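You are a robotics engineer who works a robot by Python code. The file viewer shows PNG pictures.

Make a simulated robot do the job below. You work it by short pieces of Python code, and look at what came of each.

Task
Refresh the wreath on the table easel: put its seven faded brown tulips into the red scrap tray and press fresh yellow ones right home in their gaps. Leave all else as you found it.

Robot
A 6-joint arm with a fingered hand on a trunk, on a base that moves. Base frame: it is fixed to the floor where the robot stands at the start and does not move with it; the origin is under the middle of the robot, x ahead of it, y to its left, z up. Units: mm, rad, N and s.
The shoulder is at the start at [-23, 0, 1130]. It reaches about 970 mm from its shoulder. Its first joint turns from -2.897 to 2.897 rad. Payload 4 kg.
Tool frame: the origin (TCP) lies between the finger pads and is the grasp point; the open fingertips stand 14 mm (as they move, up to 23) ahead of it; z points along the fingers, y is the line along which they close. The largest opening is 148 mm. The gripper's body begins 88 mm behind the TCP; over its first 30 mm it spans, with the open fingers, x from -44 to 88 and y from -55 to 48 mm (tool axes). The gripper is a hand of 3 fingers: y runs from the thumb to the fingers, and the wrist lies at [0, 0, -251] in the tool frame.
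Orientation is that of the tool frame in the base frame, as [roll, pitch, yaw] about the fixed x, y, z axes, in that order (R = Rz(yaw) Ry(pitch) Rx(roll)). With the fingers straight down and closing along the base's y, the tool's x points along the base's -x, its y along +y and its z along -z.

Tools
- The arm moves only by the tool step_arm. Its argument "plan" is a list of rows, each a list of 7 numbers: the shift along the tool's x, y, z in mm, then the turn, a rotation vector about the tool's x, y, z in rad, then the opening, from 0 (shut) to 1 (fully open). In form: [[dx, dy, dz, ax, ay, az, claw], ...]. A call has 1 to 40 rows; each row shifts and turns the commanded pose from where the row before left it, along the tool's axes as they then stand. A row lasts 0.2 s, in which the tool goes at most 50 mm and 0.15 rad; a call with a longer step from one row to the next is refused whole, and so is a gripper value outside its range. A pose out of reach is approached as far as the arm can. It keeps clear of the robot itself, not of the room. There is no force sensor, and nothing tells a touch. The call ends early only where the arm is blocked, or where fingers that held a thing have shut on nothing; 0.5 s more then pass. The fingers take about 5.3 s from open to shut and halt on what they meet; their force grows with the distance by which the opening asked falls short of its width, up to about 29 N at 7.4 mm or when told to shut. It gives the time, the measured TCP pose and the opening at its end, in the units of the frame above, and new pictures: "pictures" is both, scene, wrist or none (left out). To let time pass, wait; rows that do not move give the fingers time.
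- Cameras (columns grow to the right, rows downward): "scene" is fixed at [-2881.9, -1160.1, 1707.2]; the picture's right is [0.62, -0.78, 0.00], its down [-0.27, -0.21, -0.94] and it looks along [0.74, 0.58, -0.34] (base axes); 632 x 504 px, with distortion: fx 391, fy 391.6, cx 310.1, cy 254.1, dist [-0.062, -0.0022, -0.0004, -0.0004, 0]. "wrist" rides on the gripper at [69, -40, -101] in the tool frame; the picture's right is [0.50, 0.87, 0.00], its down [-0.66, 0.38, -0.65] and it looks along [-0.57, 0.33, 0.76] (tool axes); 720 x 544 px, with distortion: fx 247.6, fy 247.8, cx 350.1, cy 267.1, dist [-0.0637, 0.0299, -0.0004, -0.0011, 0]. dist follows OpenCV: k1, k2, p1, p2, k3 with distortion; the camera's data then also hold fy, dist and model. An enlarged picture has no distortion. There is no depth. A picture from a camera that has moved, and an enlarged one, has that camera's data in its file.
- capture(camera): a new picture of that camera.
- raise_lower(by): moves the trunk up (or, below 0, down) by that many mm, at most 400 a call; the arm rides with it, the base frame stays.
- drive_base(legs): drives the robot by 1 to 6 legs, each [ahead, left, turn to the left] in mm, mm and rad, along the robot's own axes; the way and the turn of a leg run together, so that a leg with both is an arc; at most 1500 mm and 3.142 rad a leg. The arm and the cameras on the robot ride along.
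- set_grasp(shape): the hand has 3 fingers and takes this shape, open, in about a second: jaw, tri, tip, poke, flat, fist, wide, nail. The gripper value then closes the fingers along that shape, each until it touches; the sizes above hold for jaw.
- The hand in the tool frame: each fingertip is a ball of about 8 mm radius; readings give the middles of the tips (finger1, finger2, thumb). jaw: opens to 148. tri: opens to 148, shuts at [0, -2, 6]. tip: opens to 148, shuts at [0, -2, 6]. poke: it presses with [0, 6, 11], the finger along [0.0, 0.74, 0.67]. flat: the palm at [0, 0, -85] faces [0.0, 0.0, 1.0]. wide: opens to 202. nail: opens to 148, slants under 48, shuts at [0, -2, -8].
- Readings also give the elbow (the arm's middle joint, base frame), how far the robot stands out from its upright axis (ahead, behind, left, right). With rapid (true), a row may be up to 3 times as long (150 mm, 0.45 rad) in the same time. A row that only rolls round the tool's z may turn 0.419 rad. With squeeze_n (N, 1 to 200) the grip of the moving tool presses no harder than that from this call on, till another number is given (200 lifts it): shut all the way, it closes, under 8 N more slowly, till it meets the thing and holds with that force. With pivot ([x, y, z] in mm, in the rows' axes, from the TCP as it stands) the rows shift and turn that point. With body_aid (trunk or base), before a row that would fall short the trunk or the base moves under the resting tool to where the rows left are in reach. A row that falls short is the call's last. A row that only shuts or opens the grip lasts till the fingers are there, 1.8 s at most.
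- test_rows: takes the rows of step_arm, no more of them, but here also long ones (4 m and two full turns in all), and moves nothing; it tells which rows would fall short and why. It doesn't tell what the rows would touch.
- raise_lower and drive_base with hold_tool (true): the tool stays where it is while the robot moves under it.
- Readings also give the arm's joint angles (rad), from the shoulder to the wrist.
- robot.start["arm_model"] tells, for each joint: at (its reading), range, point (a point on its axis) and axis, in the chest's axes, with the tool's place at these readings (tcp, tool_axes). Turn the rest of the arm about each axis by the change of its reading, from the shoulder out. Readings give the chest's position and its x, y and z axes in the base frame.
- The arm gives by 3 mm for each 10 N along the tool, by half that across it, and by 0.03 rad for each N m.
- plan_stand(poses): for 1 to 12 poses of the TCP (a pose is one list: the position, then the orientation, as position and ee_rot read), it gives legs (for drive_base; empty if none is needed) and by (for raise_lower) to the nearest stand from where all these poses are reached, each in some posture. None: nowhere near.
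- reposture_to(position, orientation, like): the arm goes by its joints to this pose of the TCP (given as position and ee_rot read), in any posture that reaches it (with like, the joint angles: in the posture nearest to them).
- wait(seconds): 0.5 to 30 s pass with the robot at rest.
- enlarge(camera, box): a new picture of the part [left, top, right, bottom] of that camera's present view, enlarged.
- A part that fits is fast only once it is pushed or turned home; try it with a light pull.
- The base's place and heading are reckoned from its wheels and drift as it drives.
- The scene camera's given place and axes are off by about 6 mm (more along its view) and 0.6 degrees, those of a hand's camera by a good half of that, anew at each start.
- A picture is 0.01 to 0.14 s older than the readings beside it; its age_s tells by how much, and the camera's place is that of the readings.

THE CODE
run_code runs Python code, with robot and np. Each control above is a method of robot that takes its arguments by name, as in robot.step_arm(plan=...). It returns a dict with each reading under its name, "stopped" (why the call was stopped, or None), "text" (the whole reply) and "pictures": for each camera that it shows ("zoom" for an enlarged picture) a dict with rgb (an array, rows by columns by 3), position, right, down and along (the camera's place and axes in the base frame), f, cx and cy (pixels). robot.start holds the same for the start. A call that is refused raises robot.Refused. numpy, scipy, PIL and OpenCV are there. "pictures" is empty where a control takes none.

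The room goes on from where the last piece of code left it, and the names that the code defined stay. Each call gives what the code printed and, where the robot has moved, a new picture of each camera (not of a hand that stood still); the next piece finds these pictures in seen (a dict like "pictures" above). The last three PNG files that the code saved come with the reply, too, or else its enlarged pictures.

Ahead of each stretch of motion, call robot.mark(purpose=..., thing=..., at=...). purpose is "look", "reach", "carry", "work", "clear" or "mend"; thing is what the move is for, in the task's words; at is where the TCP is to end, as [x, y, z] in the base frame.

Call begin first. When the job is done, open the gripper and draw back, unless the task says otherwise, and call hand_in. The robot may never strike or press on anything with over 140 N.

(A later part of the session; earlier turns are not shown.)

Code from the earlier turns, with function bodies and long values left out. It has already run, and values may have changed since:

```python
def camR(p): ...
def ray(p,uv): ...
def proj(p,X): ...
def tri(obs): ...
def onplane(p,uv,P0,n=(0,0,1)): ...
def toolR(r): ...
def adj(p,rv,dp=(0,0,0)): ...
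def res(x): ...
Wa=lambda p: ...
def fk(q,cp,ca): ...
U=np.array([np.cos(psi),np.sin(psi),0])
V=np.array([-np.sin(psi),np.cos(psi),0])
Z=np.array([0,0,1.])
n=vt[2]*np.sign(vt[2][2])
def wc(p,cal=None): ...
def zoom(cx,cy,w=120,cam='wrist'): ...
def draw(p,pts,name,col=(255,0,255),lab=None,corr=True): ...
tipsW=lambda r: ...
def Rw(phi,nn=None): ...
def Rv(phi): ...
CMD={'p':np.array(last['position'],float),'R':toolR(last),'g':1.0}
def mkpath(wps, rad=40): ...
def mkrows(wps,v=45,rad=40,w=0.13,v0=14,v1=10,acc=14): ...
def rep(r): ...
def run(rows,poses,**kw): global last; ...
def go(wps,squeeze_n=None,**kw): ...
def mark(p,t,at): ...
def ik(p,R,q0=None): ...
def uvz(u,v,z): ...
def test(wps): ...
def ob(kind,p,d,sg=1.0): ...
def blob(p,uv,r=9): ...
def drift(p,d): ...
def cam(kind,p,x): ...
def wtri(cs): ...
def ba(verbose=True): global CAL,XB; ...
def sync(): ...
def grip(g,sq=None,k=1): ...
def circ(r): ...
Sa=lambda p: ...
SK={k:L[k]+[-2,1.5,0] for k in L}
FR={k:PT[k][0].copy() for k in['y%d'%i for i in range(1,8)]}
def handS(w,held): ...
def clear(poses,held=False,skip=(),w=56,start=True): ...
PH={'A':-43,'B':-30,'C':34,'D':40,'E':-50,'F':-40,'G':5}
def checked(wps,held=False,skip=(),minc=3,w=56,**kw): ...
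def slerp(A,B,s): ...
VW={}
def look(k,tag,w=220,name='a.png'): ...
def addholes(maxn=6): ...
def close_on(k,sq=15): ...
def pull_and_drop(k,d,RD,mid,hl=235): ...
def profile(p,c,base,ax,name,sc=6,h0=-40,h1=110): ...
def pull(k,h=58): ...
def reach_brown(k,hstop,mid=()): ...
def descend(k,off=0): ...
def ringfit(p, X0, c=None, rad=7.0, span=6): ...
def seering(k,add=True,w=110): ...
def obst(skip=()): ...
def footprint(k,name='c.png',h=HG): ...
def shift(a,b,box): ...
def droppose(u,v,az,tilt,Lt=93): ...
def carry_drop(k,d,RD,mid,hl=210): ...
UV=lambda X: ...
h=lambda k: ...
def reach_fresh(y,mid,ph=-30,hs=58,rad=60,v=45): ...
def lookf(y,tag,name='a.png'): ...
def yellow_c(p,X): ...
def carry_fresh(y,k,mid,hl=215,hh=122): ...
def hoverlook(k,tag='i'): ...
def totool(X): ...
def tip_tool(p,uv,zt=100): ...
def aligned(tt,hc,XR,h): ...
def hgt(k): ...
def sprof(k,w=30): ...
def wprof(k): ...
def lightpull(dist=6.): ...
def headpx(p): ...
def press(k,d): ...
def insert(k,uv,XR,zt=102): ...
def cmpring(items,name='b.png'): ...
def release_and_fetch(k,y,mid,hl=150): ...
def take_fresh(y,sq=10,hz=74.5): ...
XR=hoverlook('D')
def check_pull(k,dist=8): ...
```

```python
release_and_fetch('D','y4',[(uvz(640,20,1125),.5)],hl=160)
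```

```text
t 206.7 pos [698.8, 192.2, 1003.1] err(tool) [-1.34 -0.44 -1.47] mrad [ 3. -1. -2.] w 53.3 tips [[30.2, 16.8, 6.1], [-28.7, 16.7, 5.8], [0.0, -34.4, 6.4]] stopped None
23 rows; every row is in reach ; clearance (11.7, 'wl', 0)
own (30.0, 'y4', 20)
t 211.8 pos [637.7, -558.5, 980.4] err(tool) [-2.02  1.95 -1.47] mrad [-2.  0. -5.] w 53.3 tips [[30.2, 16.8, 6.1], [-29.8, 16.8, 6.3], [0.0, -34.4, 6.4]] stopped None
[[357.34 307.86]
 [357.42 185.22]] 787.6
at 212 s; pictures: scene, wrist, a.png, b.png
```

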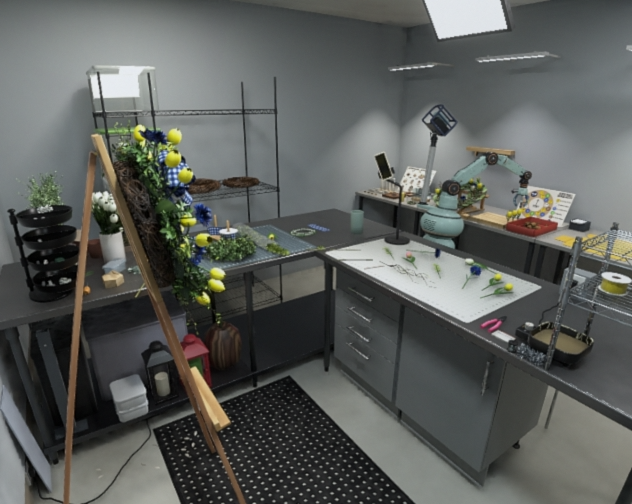

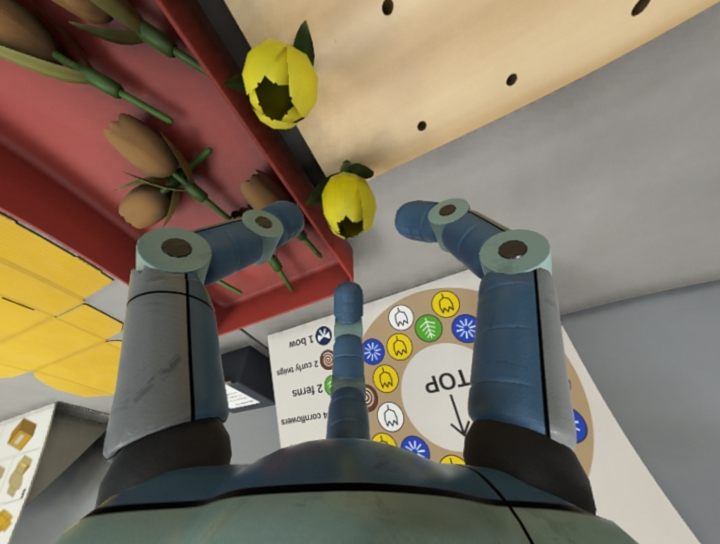

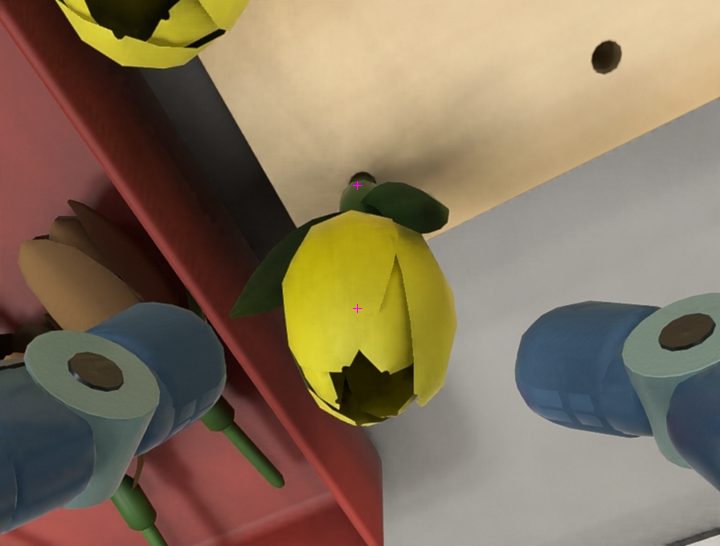

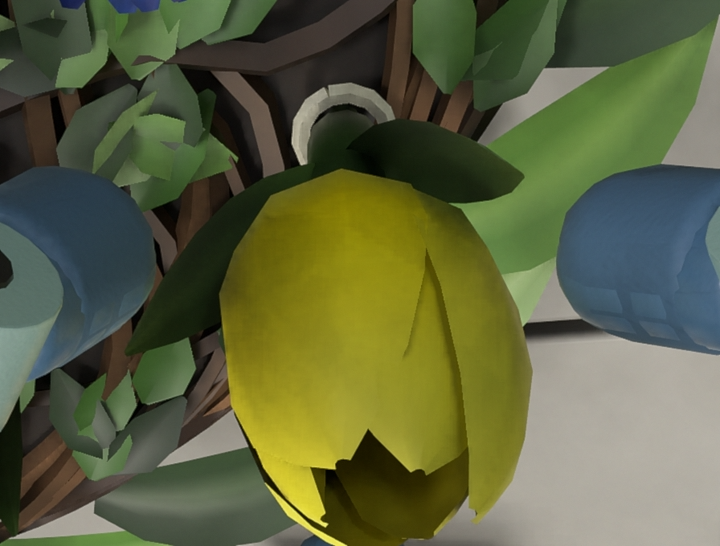

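```python
PH['C']=-38
take_fresh('y4')
carry_fresh('y4','C',[(FR['y4']+Z*155+V*35-U*15,.15),(uvz(605,20,1150),.65)],hl=222)
XR=hoverlook('C')
```

```text
head [367.01 316.69] (np.int64(173), np.int64(215)) [ 5.1   0.46 68.5 ]
4 rows; every row is in reach ; clearance (18.4, 'y3', 3)
t 213.2 pos [634.7, -554.5, 928.6] err(tool) [ 1.02 -1.1   0.82] mrad [-4. -4.  1.] w 53.3 tips [[30.2, 16.8, 6.1], [-29.8, 16.8, 6.3], [0.0, -34.4, 6.4]] stopped None
t 214.8 pos [635.0, -554.0, 928.9] err(tool) [ 1.43 -0.69  0.52] mrad [-3. -4.  1.] w 30.9 tips [[22.7, 13.3, 6.4], [-17.9, 10.4, 4.6], [0.4, -22.7, 5.3]] stopped None
(array([3.21, 0.46, 5.43]), np.float64(23.3343477335544), array([ 634.66, -550.79,  923.46]))
27 rows; every row is in reach ; clearance (19.8, 'f1', 21)
t 220.7 pos [599.0, 130.0, 1020.9] err(tool) [2.37 1.07 2.21] mrad [ 4. -1.  2.] w 30.6 tips [[21.7, 12.0, 6.0], [-16.9, 10.1, 4.9], [0.0, -23.2, 5.9]] stopped None
ring [-0.    0.13] [340.97 213.85] 0.74 (array([ 2.98, -0.75,  5.6 ]), np.float64(22.648210504329423))
nominal tip px [354.01 262.21]
at 221 s; pictures: scene, wrist, c.png, a.png, b.png
```

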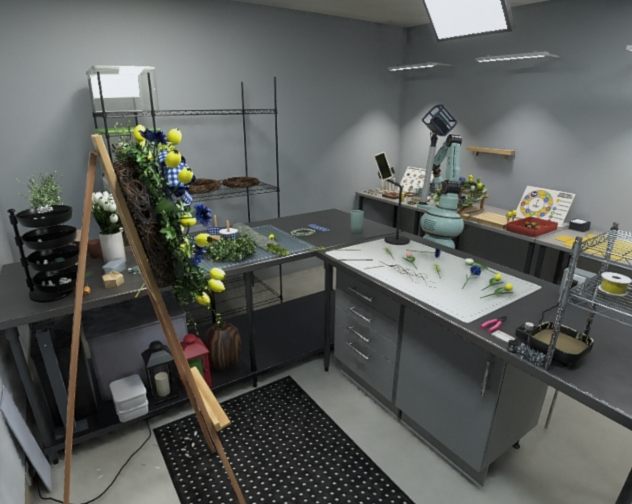

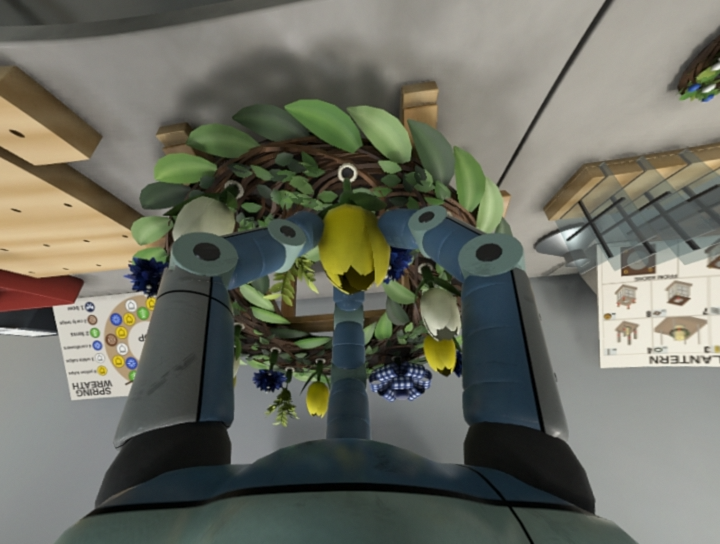

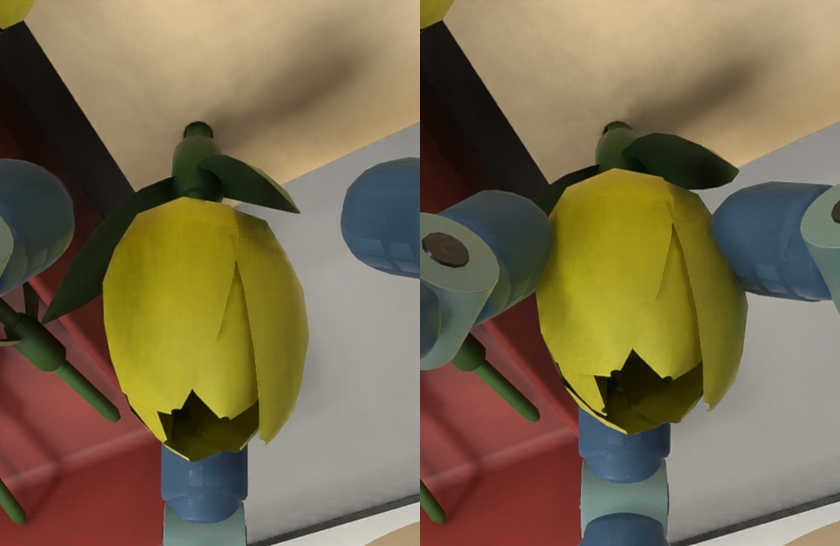

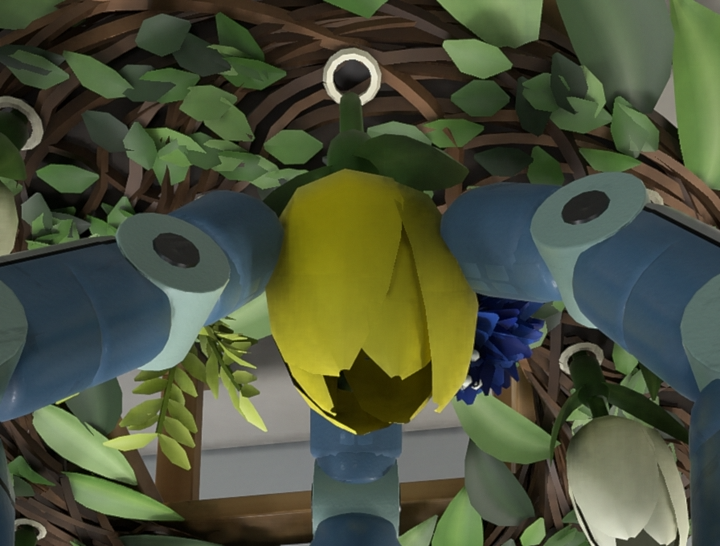

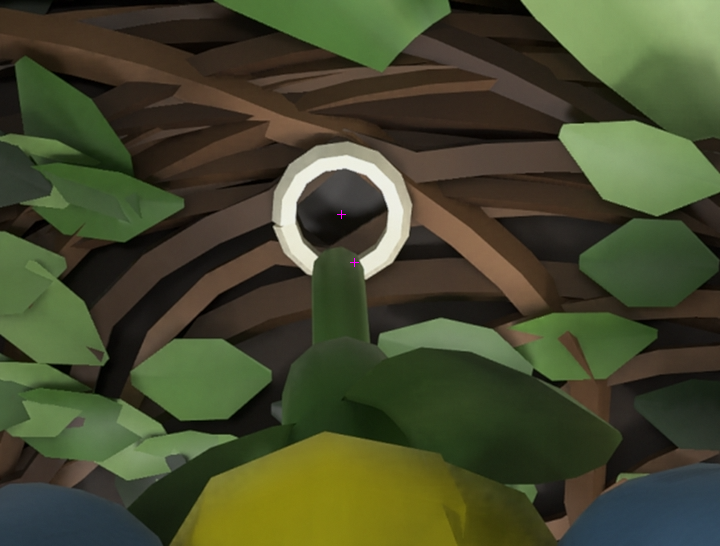

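```python
insert('C',(338,268),XR,101.5);cmpring([('Cl2','C'),('Gl2','G'),('Eg','E')])
```

```text
tip [ -2.18  -0.89 101.5 ] head [ 2.98 -0.75  5.6 ] ring [ -2.39  -0.5  119.78] headpx [367.67 304.08]
clear (9.3, 'c2', 0)
t 222.3 pos [618.3, 121.0, 990.3] err(tool) [-1.21  2.29 -0.81] mrad [1. 1. 2.] w 30.9 tips [[21.7, 12.0, 6.0], [-16.9, 10.1, 4.9], [0.0, -23.2, 5.9]] stopped None
(83.2, 82.5)
headpx [367.9  304.59]
t 224.2 pos [625.0, 117.3, 972.7] err(tool) [-1.64  0.93 -4.91] mrad [-3.  1.  2.] w 31.7 tips [[21.0, 12.9, 5.2], [-16.9, 10.1, 4.9], [-0.5, -21.3, 5.5]] stopped None
(64.1, 59.3)
ring [-0.25 -0.38] [342.83 382.18] 0.48 (array([2.87, 0.44, 5.2 ]), np.float64(22.000533388950473))
nominal tip px [350.54 273.74]
headpx [372.07 312.64]
at 224 s; pictures: scene, wrist, c.png, a.png, b.png
```

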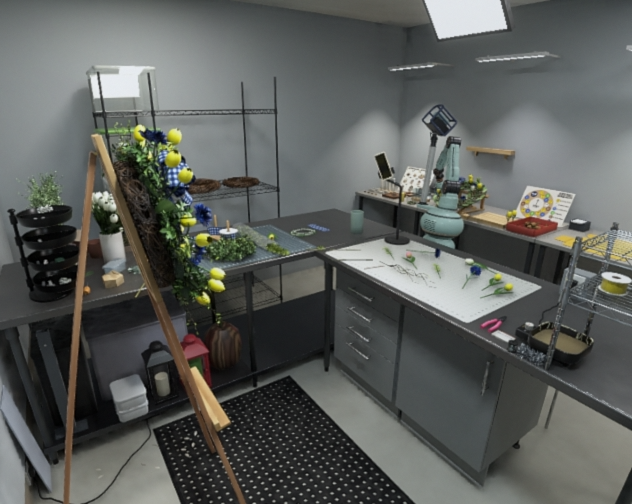

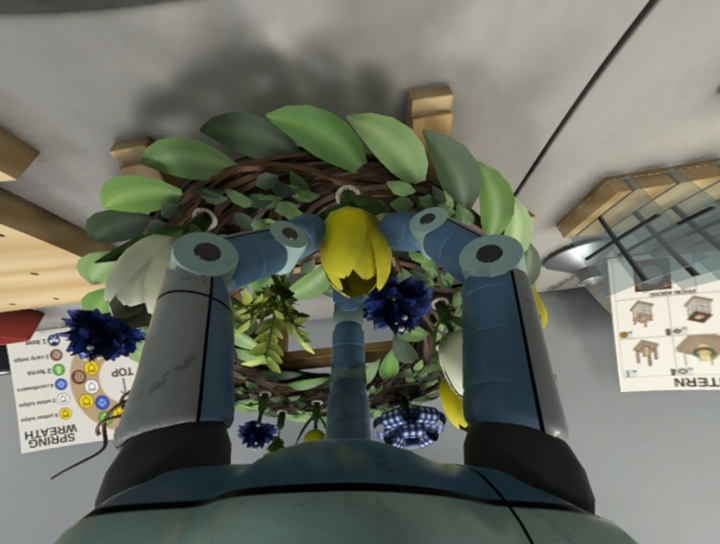

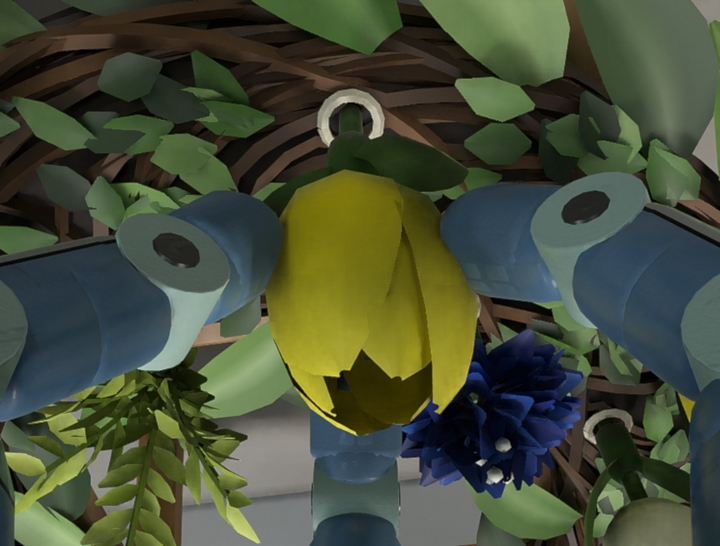

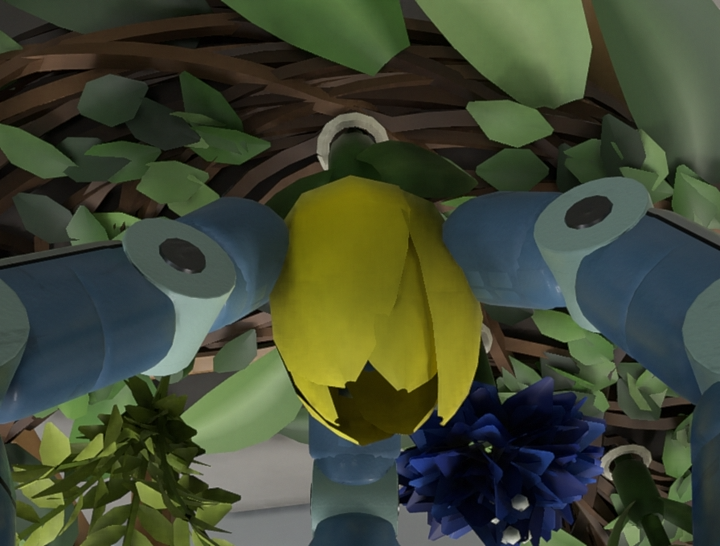

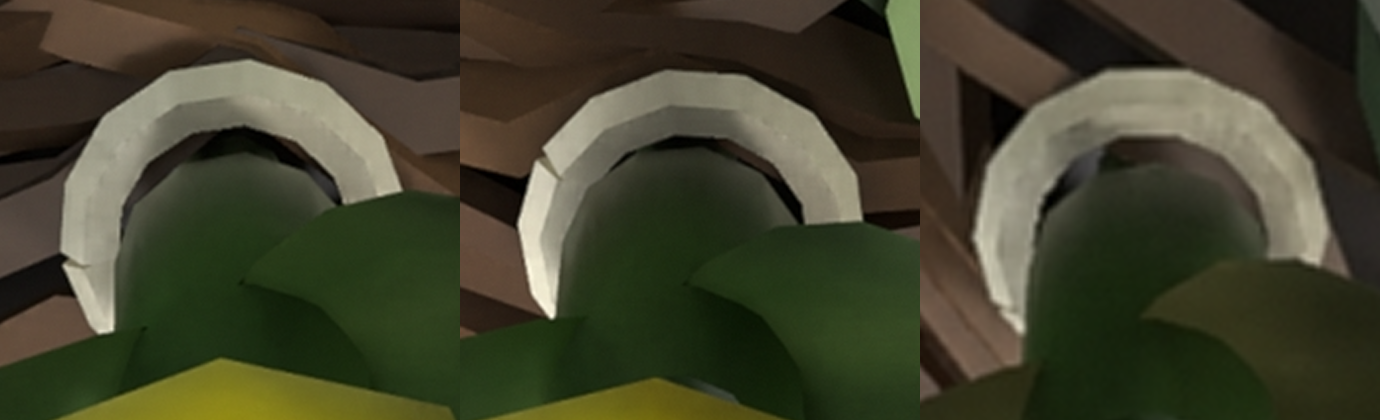

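```python
press('C',3);check_pull('C');cmpring([('Cl2','C'),('Cm2','C'),('Eg','E')])
```

```text
t 224.8 pos [624.1, 117.4, 972.9] err(tool) [-0.98  0.36 -8.43] mrad [-3.  1.  2.] w 32.1 tips [[21.0, 12.9, 5.2], [-16.9, 10.1, 4.9], [-0.5, -21.3, 5.5]] stopped None
(64.6, 56.3)
ring [ 0.38 -0.13] [341.43 382.03] 0.48 (array([2.87, 0.44, 5.2 ]), np.float64(22.000533388950473))
nominal tip px [351.48 266.3 ]
headpx [373.46 314.22]
t 225.3 pos [623.6, 117.6, 973.4] err(tool) [-1.04  0.18 -2.8 ] mrad [-1.  3.  3.] w 32.2 tips [[21.0, 12.9, 5.2], [-17.6, 9.6, 5.0], [-0.5, -21.3, 5.5]] stopped None
t 227.0 pos [623.1, 116.8, 977.9] err(tool) [-3.09  0.46  0.9 ] mrad [ 1. -1.  2.] w 30.9 tips [[22.0, 13.3, 5.6], [-18.4, 9.7, 5.8], [-0.4, -23.3, 6.0]] stopped None
before 64.6 after (69.5, 70.6)
ring [-0.88  0.  ] [345.42 360.05] 0.45 (array([ 2.84, -0.13,  5.8 ]), np.float64(23.399002301689546))
nominal tip px [336.48 274.96]
headpx [369.5  293.39]
at 227 s; pictures: scene, wrist, a.png, b.png
```

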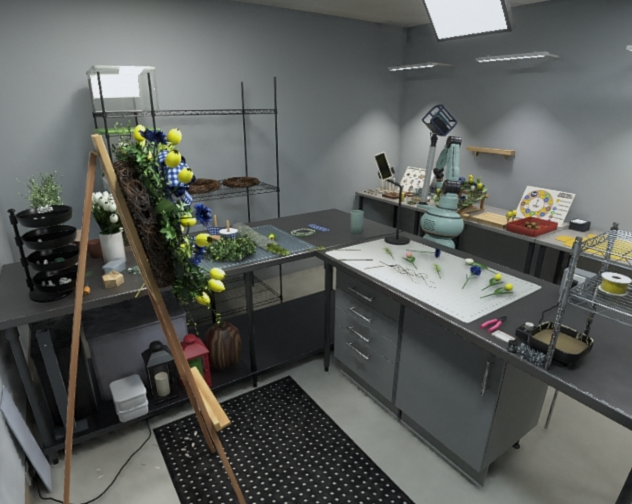

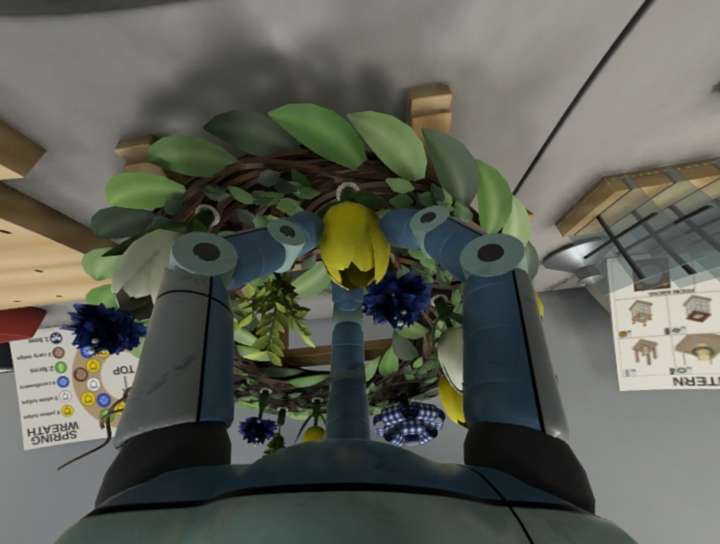

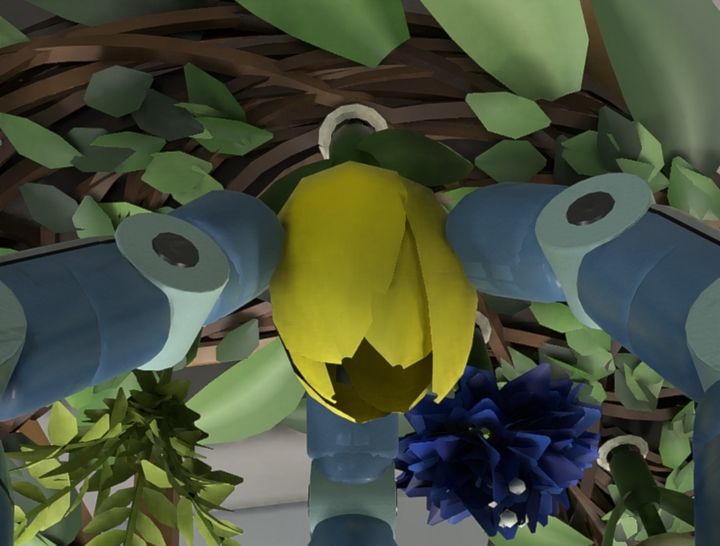

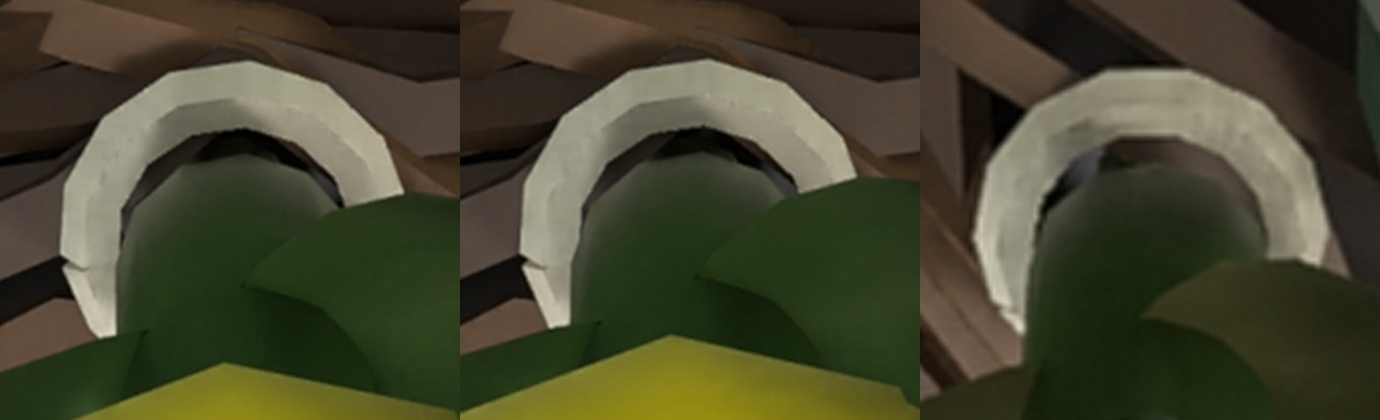

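```python
print([(ph,round(clear([(SK['A']+n*h,Rw(ph),0) for h in(90,75,64)],skip=['A'],start=False,w=52)[0])) for ph in range(-95,-10,5)])
release_and_fetch('C','y3',[(uvz(610,0,1090),.45)],hl=155)
```

```text
[(-95, 0), (-90, 3), (-85, 6), (-80, 9), (-75, 13), (-70, 9), (-65, 6), (-60, 3), (-55, 1), (-50, -1), (-45, -2), (-40, -1), (-35, 0), (-30, 2), (-25, 4), (-20, 4), (-15, 3)]
t 228.1 pos [621.9, 120.4, 979.2] err(tool) [ 0.1   1.93 -1.04] mrad [ 1. -1.  2.] w 51.5 tips [[29.3, 16.9, 6.0], [-29.2, 15.9, 5.4], [0.5, -34.6, 6.3]] stopped None
21 rows; every row is in reach ; clearance (9.2, 'c2', 0)
own (30.0, 'y3', 18)
t 232.7 pos [565.4, -536.7, 976.5] err(tool) [-2.91  0.79  2.73] mrad [-1.  2. -4.] w 51.7 tips [[29.3, 16.9, 6.0], [-28.9, 16.7, 5.1], [0.5, -34.6, 6.3]] stopped None
[[360.13 310.21]
 [356.46 188.81]] 787.3
at 233 s; pictures: scene, wrist, a.png, b.png
```

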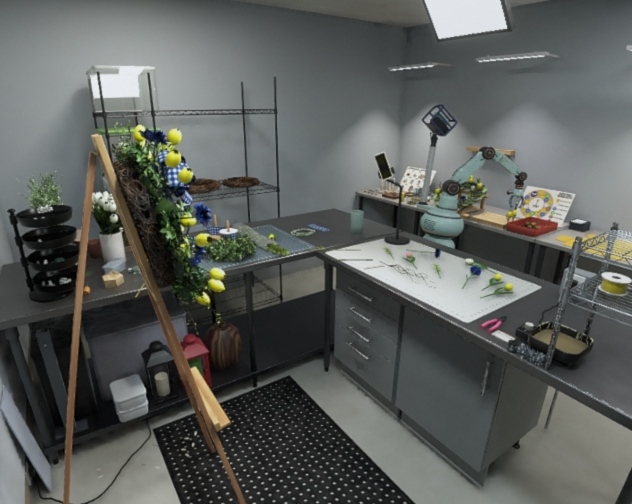

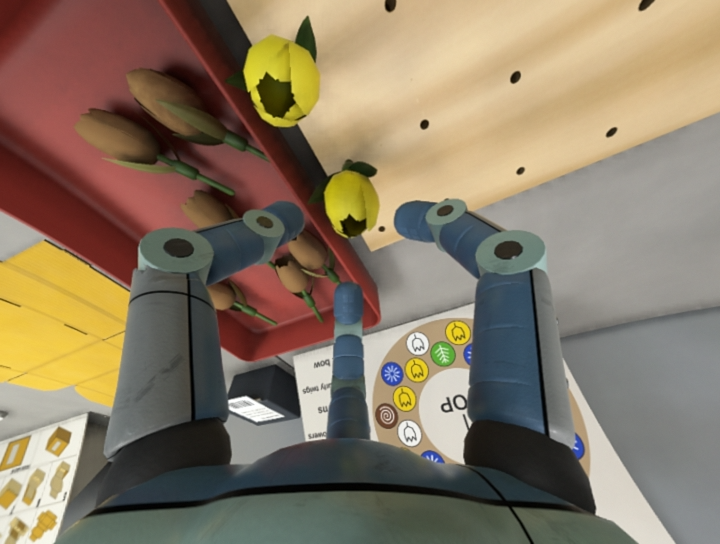

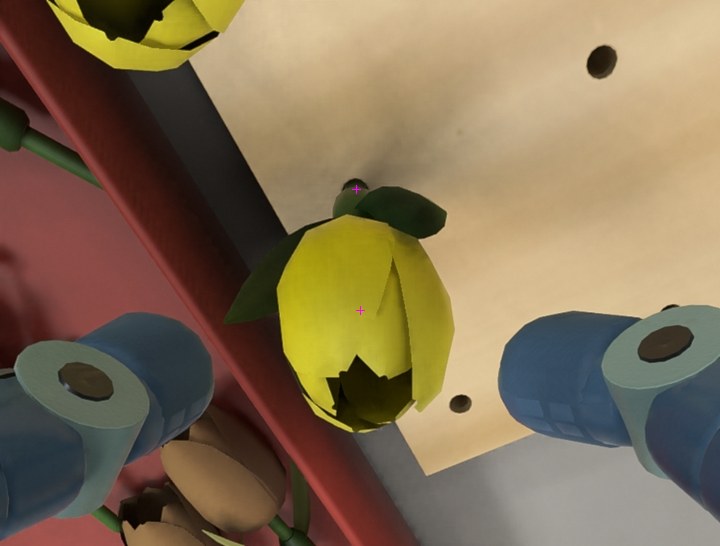

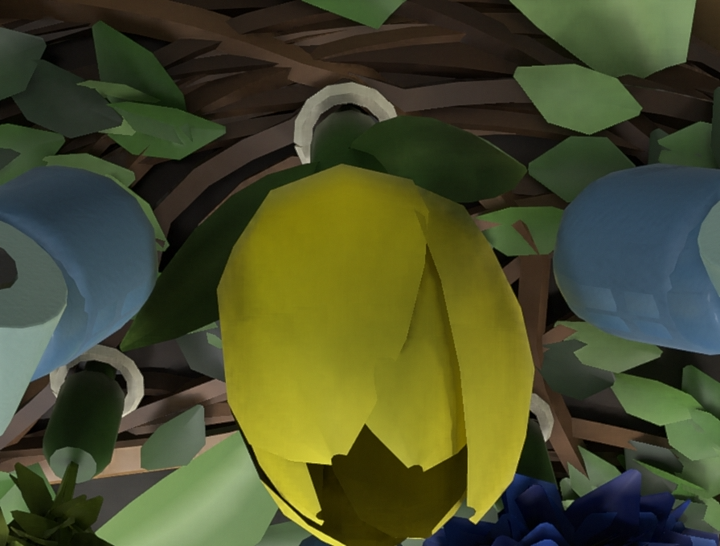

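```python
PH['A']=-76
take_fresh('y3')
carry_fresh('y3','A',[(FR['y3']+Z*155+V*35,.15),(uvz(618,10,1155),.75)],hl=222)
XR=hoverlook('A')
```

```text
head [363.5  322.36] (np.int64(177), np.int64(218)) [ 5.13 -1.09 68.5 ]
4 rows; every row is in reach ; clearance (19.2, 'y2', 3)
t 233.9 pos [563.1, -532.7, 932.5] err(tool) [ 1.28 -0.78 -2.76] mrad [-1.  1.  4.] w 51.7 tips [[29.3, 16.9, 6.0], [-28.9, 16.7, 5.1], [0.5, -34.6, 6.3]] stopped None
t 235.2 pos [563.1, -532.8, 932.5] err(tool) [ 1.18 -0.81 -2.76] mrad [-1.  1.  4.] w 30.7 tips [[19.1, 10.9, 5.9], [-21.6, 11.8, 6.4], [-0.2, -23.5, 5.9]] stopped None
(array([-1.5 , -0.15,  6.07]), np.float64(23.382333480705327), array([ 563.33, -534.29,  926.43]))
23 rows; every row is in reach ; clearance (24.5, 'y2', 0)
t 240.2 pos [615.8, -12.5, 1049.0] err(tool) [0.13 2.13 0.8 ] mrad [-0. -1.  7.] w 30.8 tips [[19.1, 10.9, 5.9], [-20.7, 11.5, 5.0], [-0.2, -23.5, 5.9]] stopped None
ring [1.  1.5] [341.45 195.87] 0.72 (array([-0.98, -0.45,  5.6 ]), np.float64(23.06231544978845))
nominal tip px [353.09 256.72]
at 240 s; pictures: scene, wrist, c.png, a.png, b.png
```

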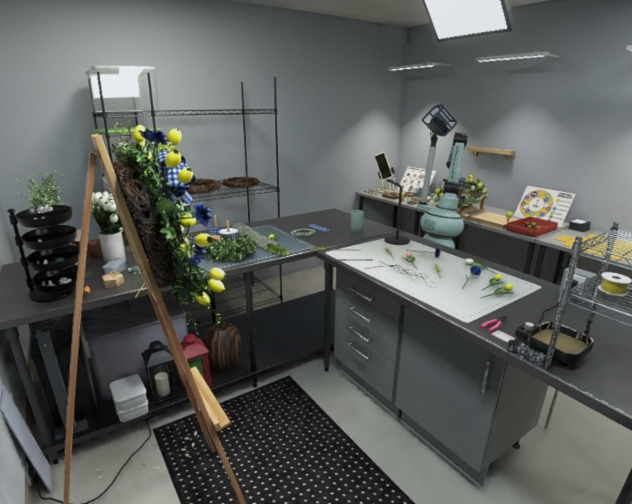

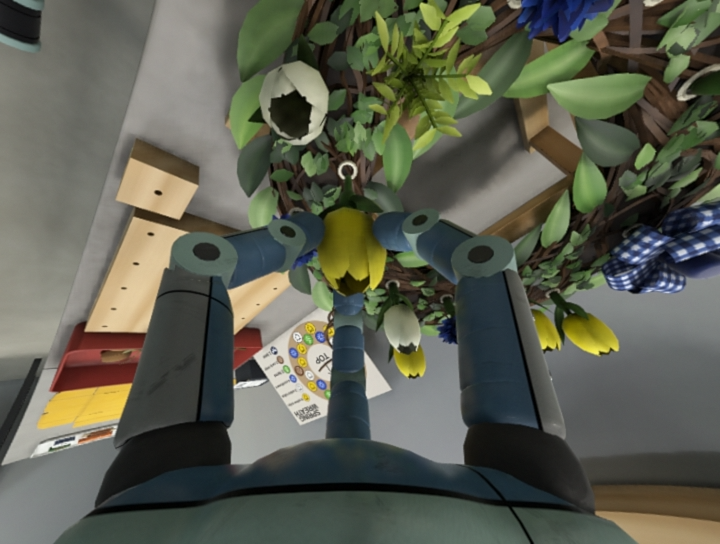

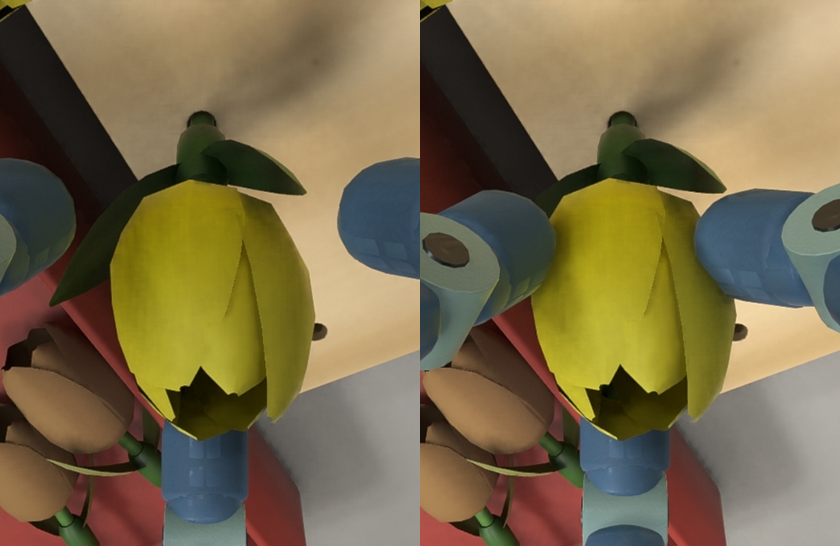

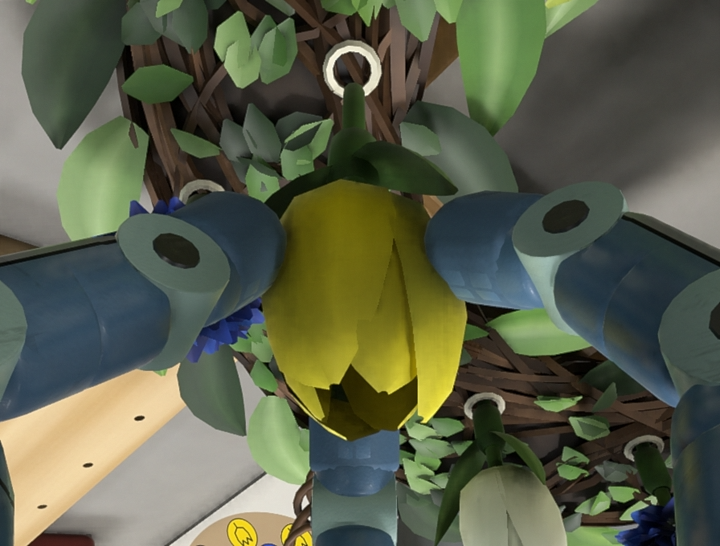

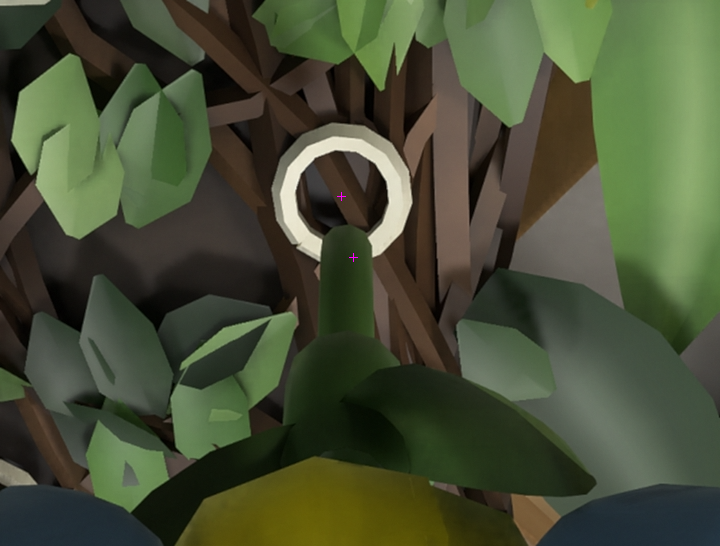

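```python
insert('A',(346,245),XR,102.5);cmpring([('Al2','A'),('Gl2','G'),('Ag','A')])
```

```text
tip [ -0.2   -0.84 102.5 ] head [-0.98 -0.45  5.6 ] ring [ -1.35  -0.92 121.2 ] headpx [361.23 313.28]
clear (13.6, 'wb', 0)
t 241.8 pos [627.3, -17.4, 1016.9] err(tool) [-0.31 -1.48 -3.33] mrad [-4.  2. -1.] w 31.3 tips [[19.1, 10.9, 5.9], [-20.7, 11.5, 5.0], [-0.4, -22.4, 6.3]] stopped None
(86.8, 83.5)
headpx [360.79 315.3 ]
t 243.6 pos [634.4, -20.7, 999.0] err(tool) [-1.25 -1.85 -9.62] mrad [-7.  3. -2.] w 32.3 tips [[19.1, 10.8, 4.8], [-19.9, 12.3, 5.2], [-0.2, -20.2, 4.8]] stopped None
(67.3, 57.7)
ring [-0.12 -0.  ] [346.1  385.21] 0.22 (array([-0.78,  1.67,  4.93]), np.float64(21.8767142735415))
nominal tip px [341.38 279.87]
headpx [364.87 323.63]
at 244 s; pictures: scene, wrist, c.png, a.png, b.png
```

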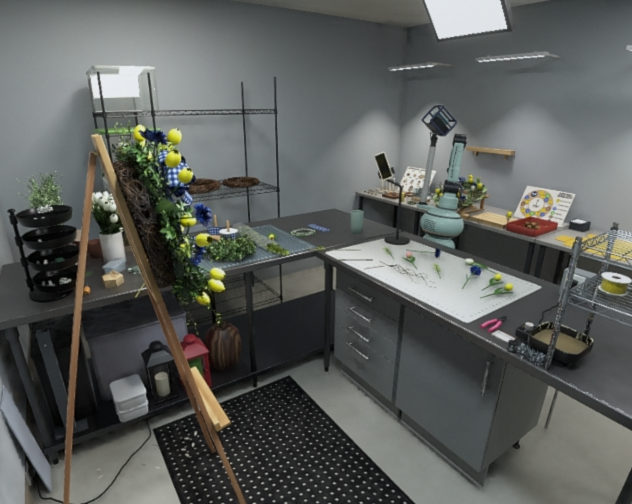

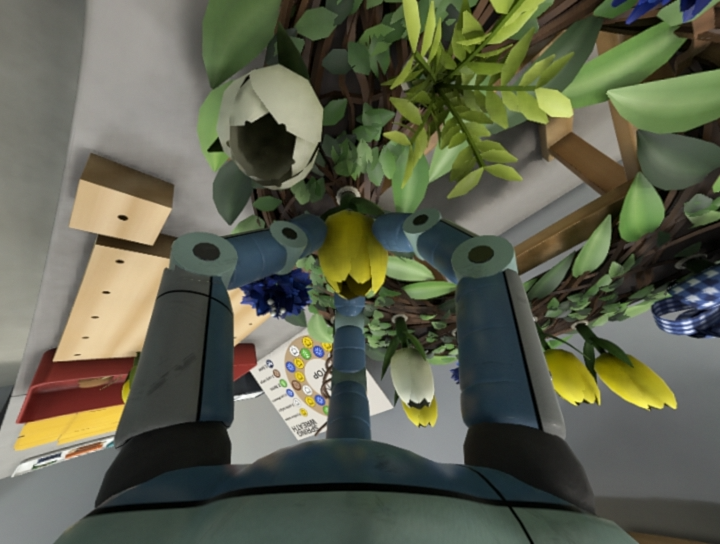

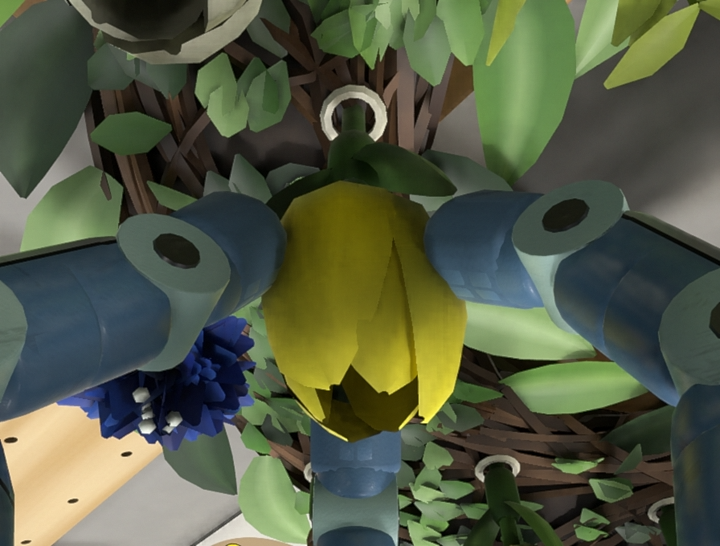

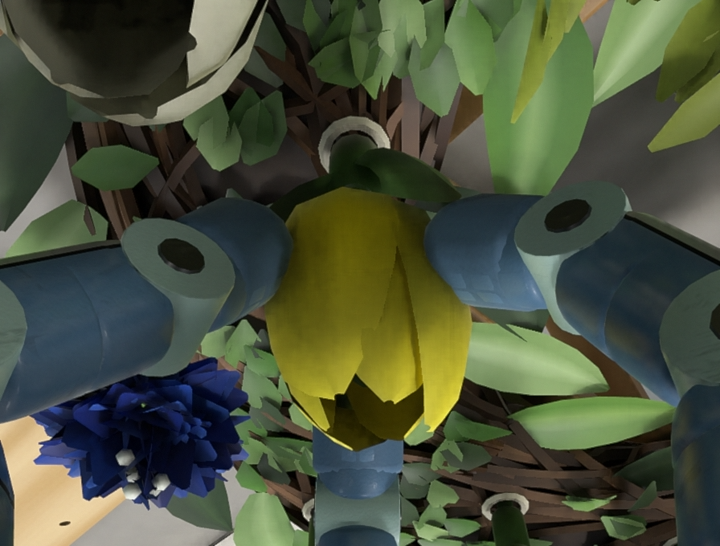

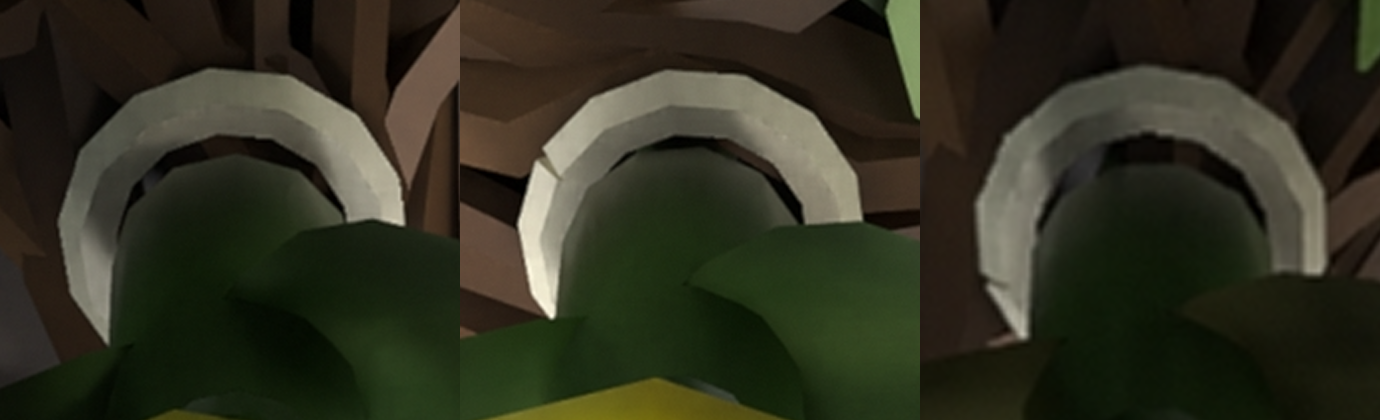

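```python
check_pull('A')
```

```text
t 244.3 pos [635.2, -20.6, 1000.0] err(tool) [-1.14 -0.81 -2.62] mrad [-4.  2. -3.] w 32.3 tips [[19.1, 10.8, 4.8], [-21.4, 11.5, 4.8], [-0.2, -20.2, 4.8]] stopped None
t 246.0 pos [634.2, -19.1, 1005.2] err(tool) [-0.23  0.25  0.06] mrad [-4.  2. -1.] w 31.0 tips [[20.8, 10.8, 6.9], [-21.9, 12.3, 6.8], [0.1, -23.4, 6.1]] stopped None
before 67.3 after (73.2, 73.3)
ring [-0.25  0.75] [333.85 354.32] 0.28 (array([-0.93,  0.59,  6.6 ]), np.float64(24.013223211388613))
nominal tip px [344.57 267.94]
headpx [359.93 306.68]
at 246 s; pictures: scene, wrist, a.png, b.png
```

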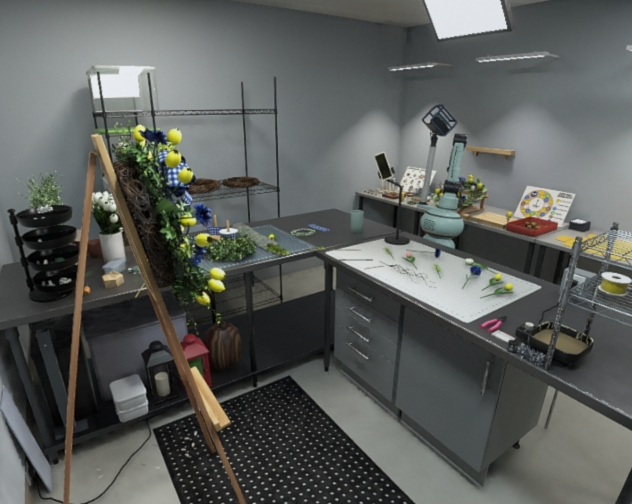

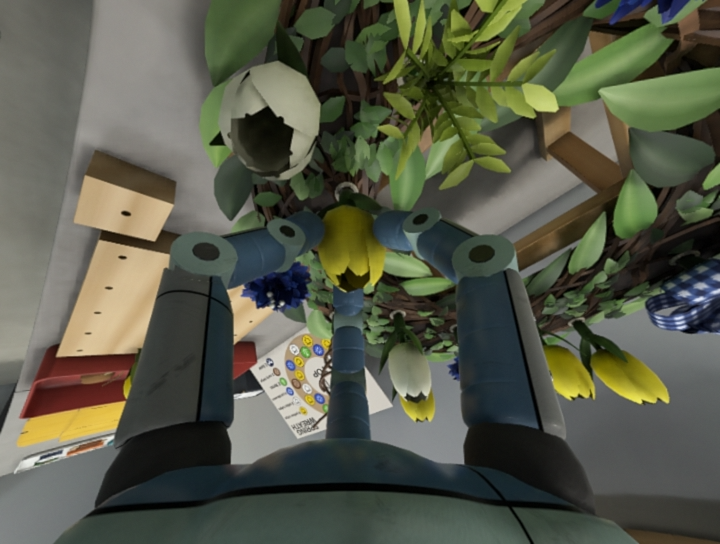

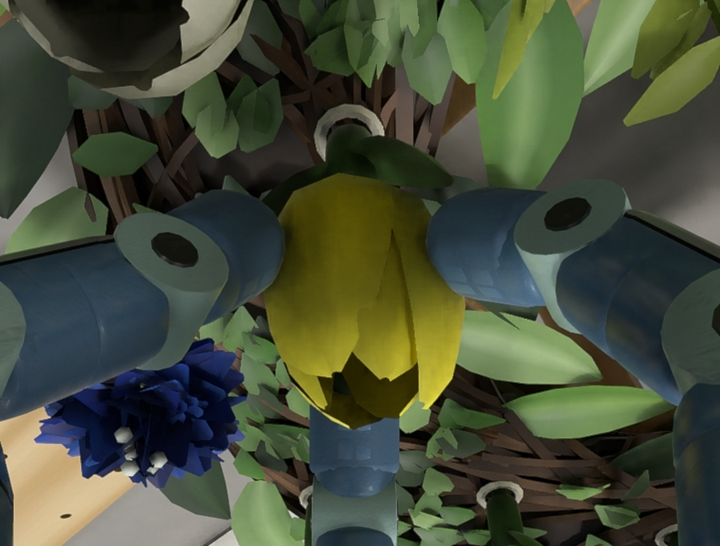

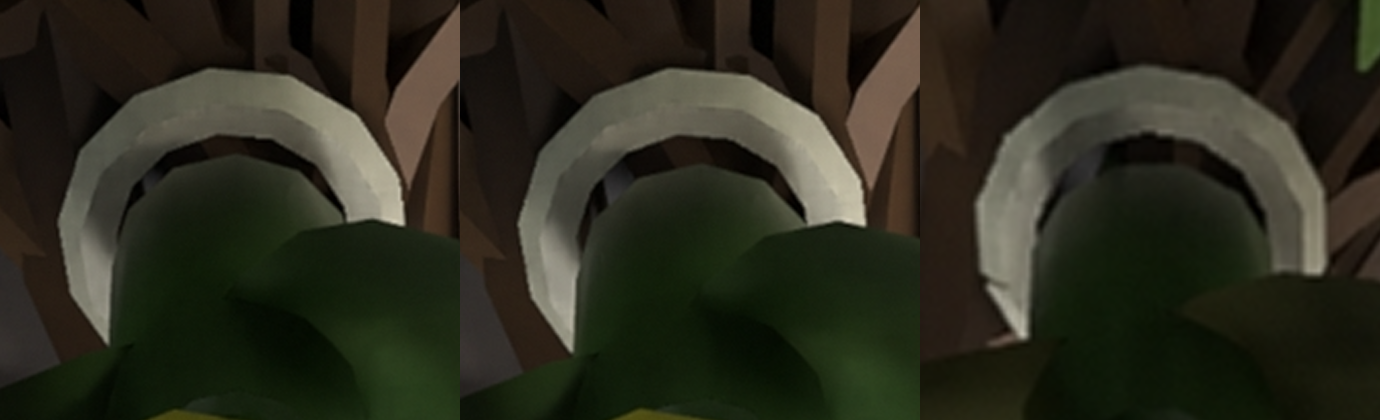

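```python
release_and_fetch('A','y2',[(uvz(600,-50,1085),.45)],hl=150)
print([(ph,round(clear([(SK['B']+n*h,Rw(ph),0) for h in(90,75,64)],skip=['B'],start=False,w=52)[0])) for ph in range(-60,1,5)])
cmpring([('Ar','A'),('Cr','C'),('Ag','A')],'c.png')
```

```text
t 247.1 pos [633.6, -19.5, 1005.7] err(tool) [-0.73 -0.08 -0.58] mrad [-4.  2. -1.] w 51.8 tips [[29.4, 17.0, 5.6], [-28.3, 17.5, 6.1], [-0.1, -34.0, 5.5]] stopped None
17 rows; every row is in reach ; clearance (15.9, 'wb', 0)
own (30.0, 'y2', 14)
t 251.0 pos [492.2, -509.8, 983.5] err(tool) [ 1.35  0.05 -3.96] mrad [ 3. -2. -2.] w 52.2 tips [[29.6, 17.6, 6.0], [-29.1, 17.4, 6.6], [-0.1, -34.0, 5.5]] stopped None
[[360.33 308.1 ]
 [358.54 187.74]] 787.9
[(-60, 5), (-55, 7), (-50, 9), (-45, 8), (-40, 7), (-35, 8), (-30, 8), (-25, 10), (-20, 8), (-15, 7), (-10, 7), (-5, 8), (0, 4)]
at 251 s; pictures: scene, wrist, a.png, b.png, c.png
```

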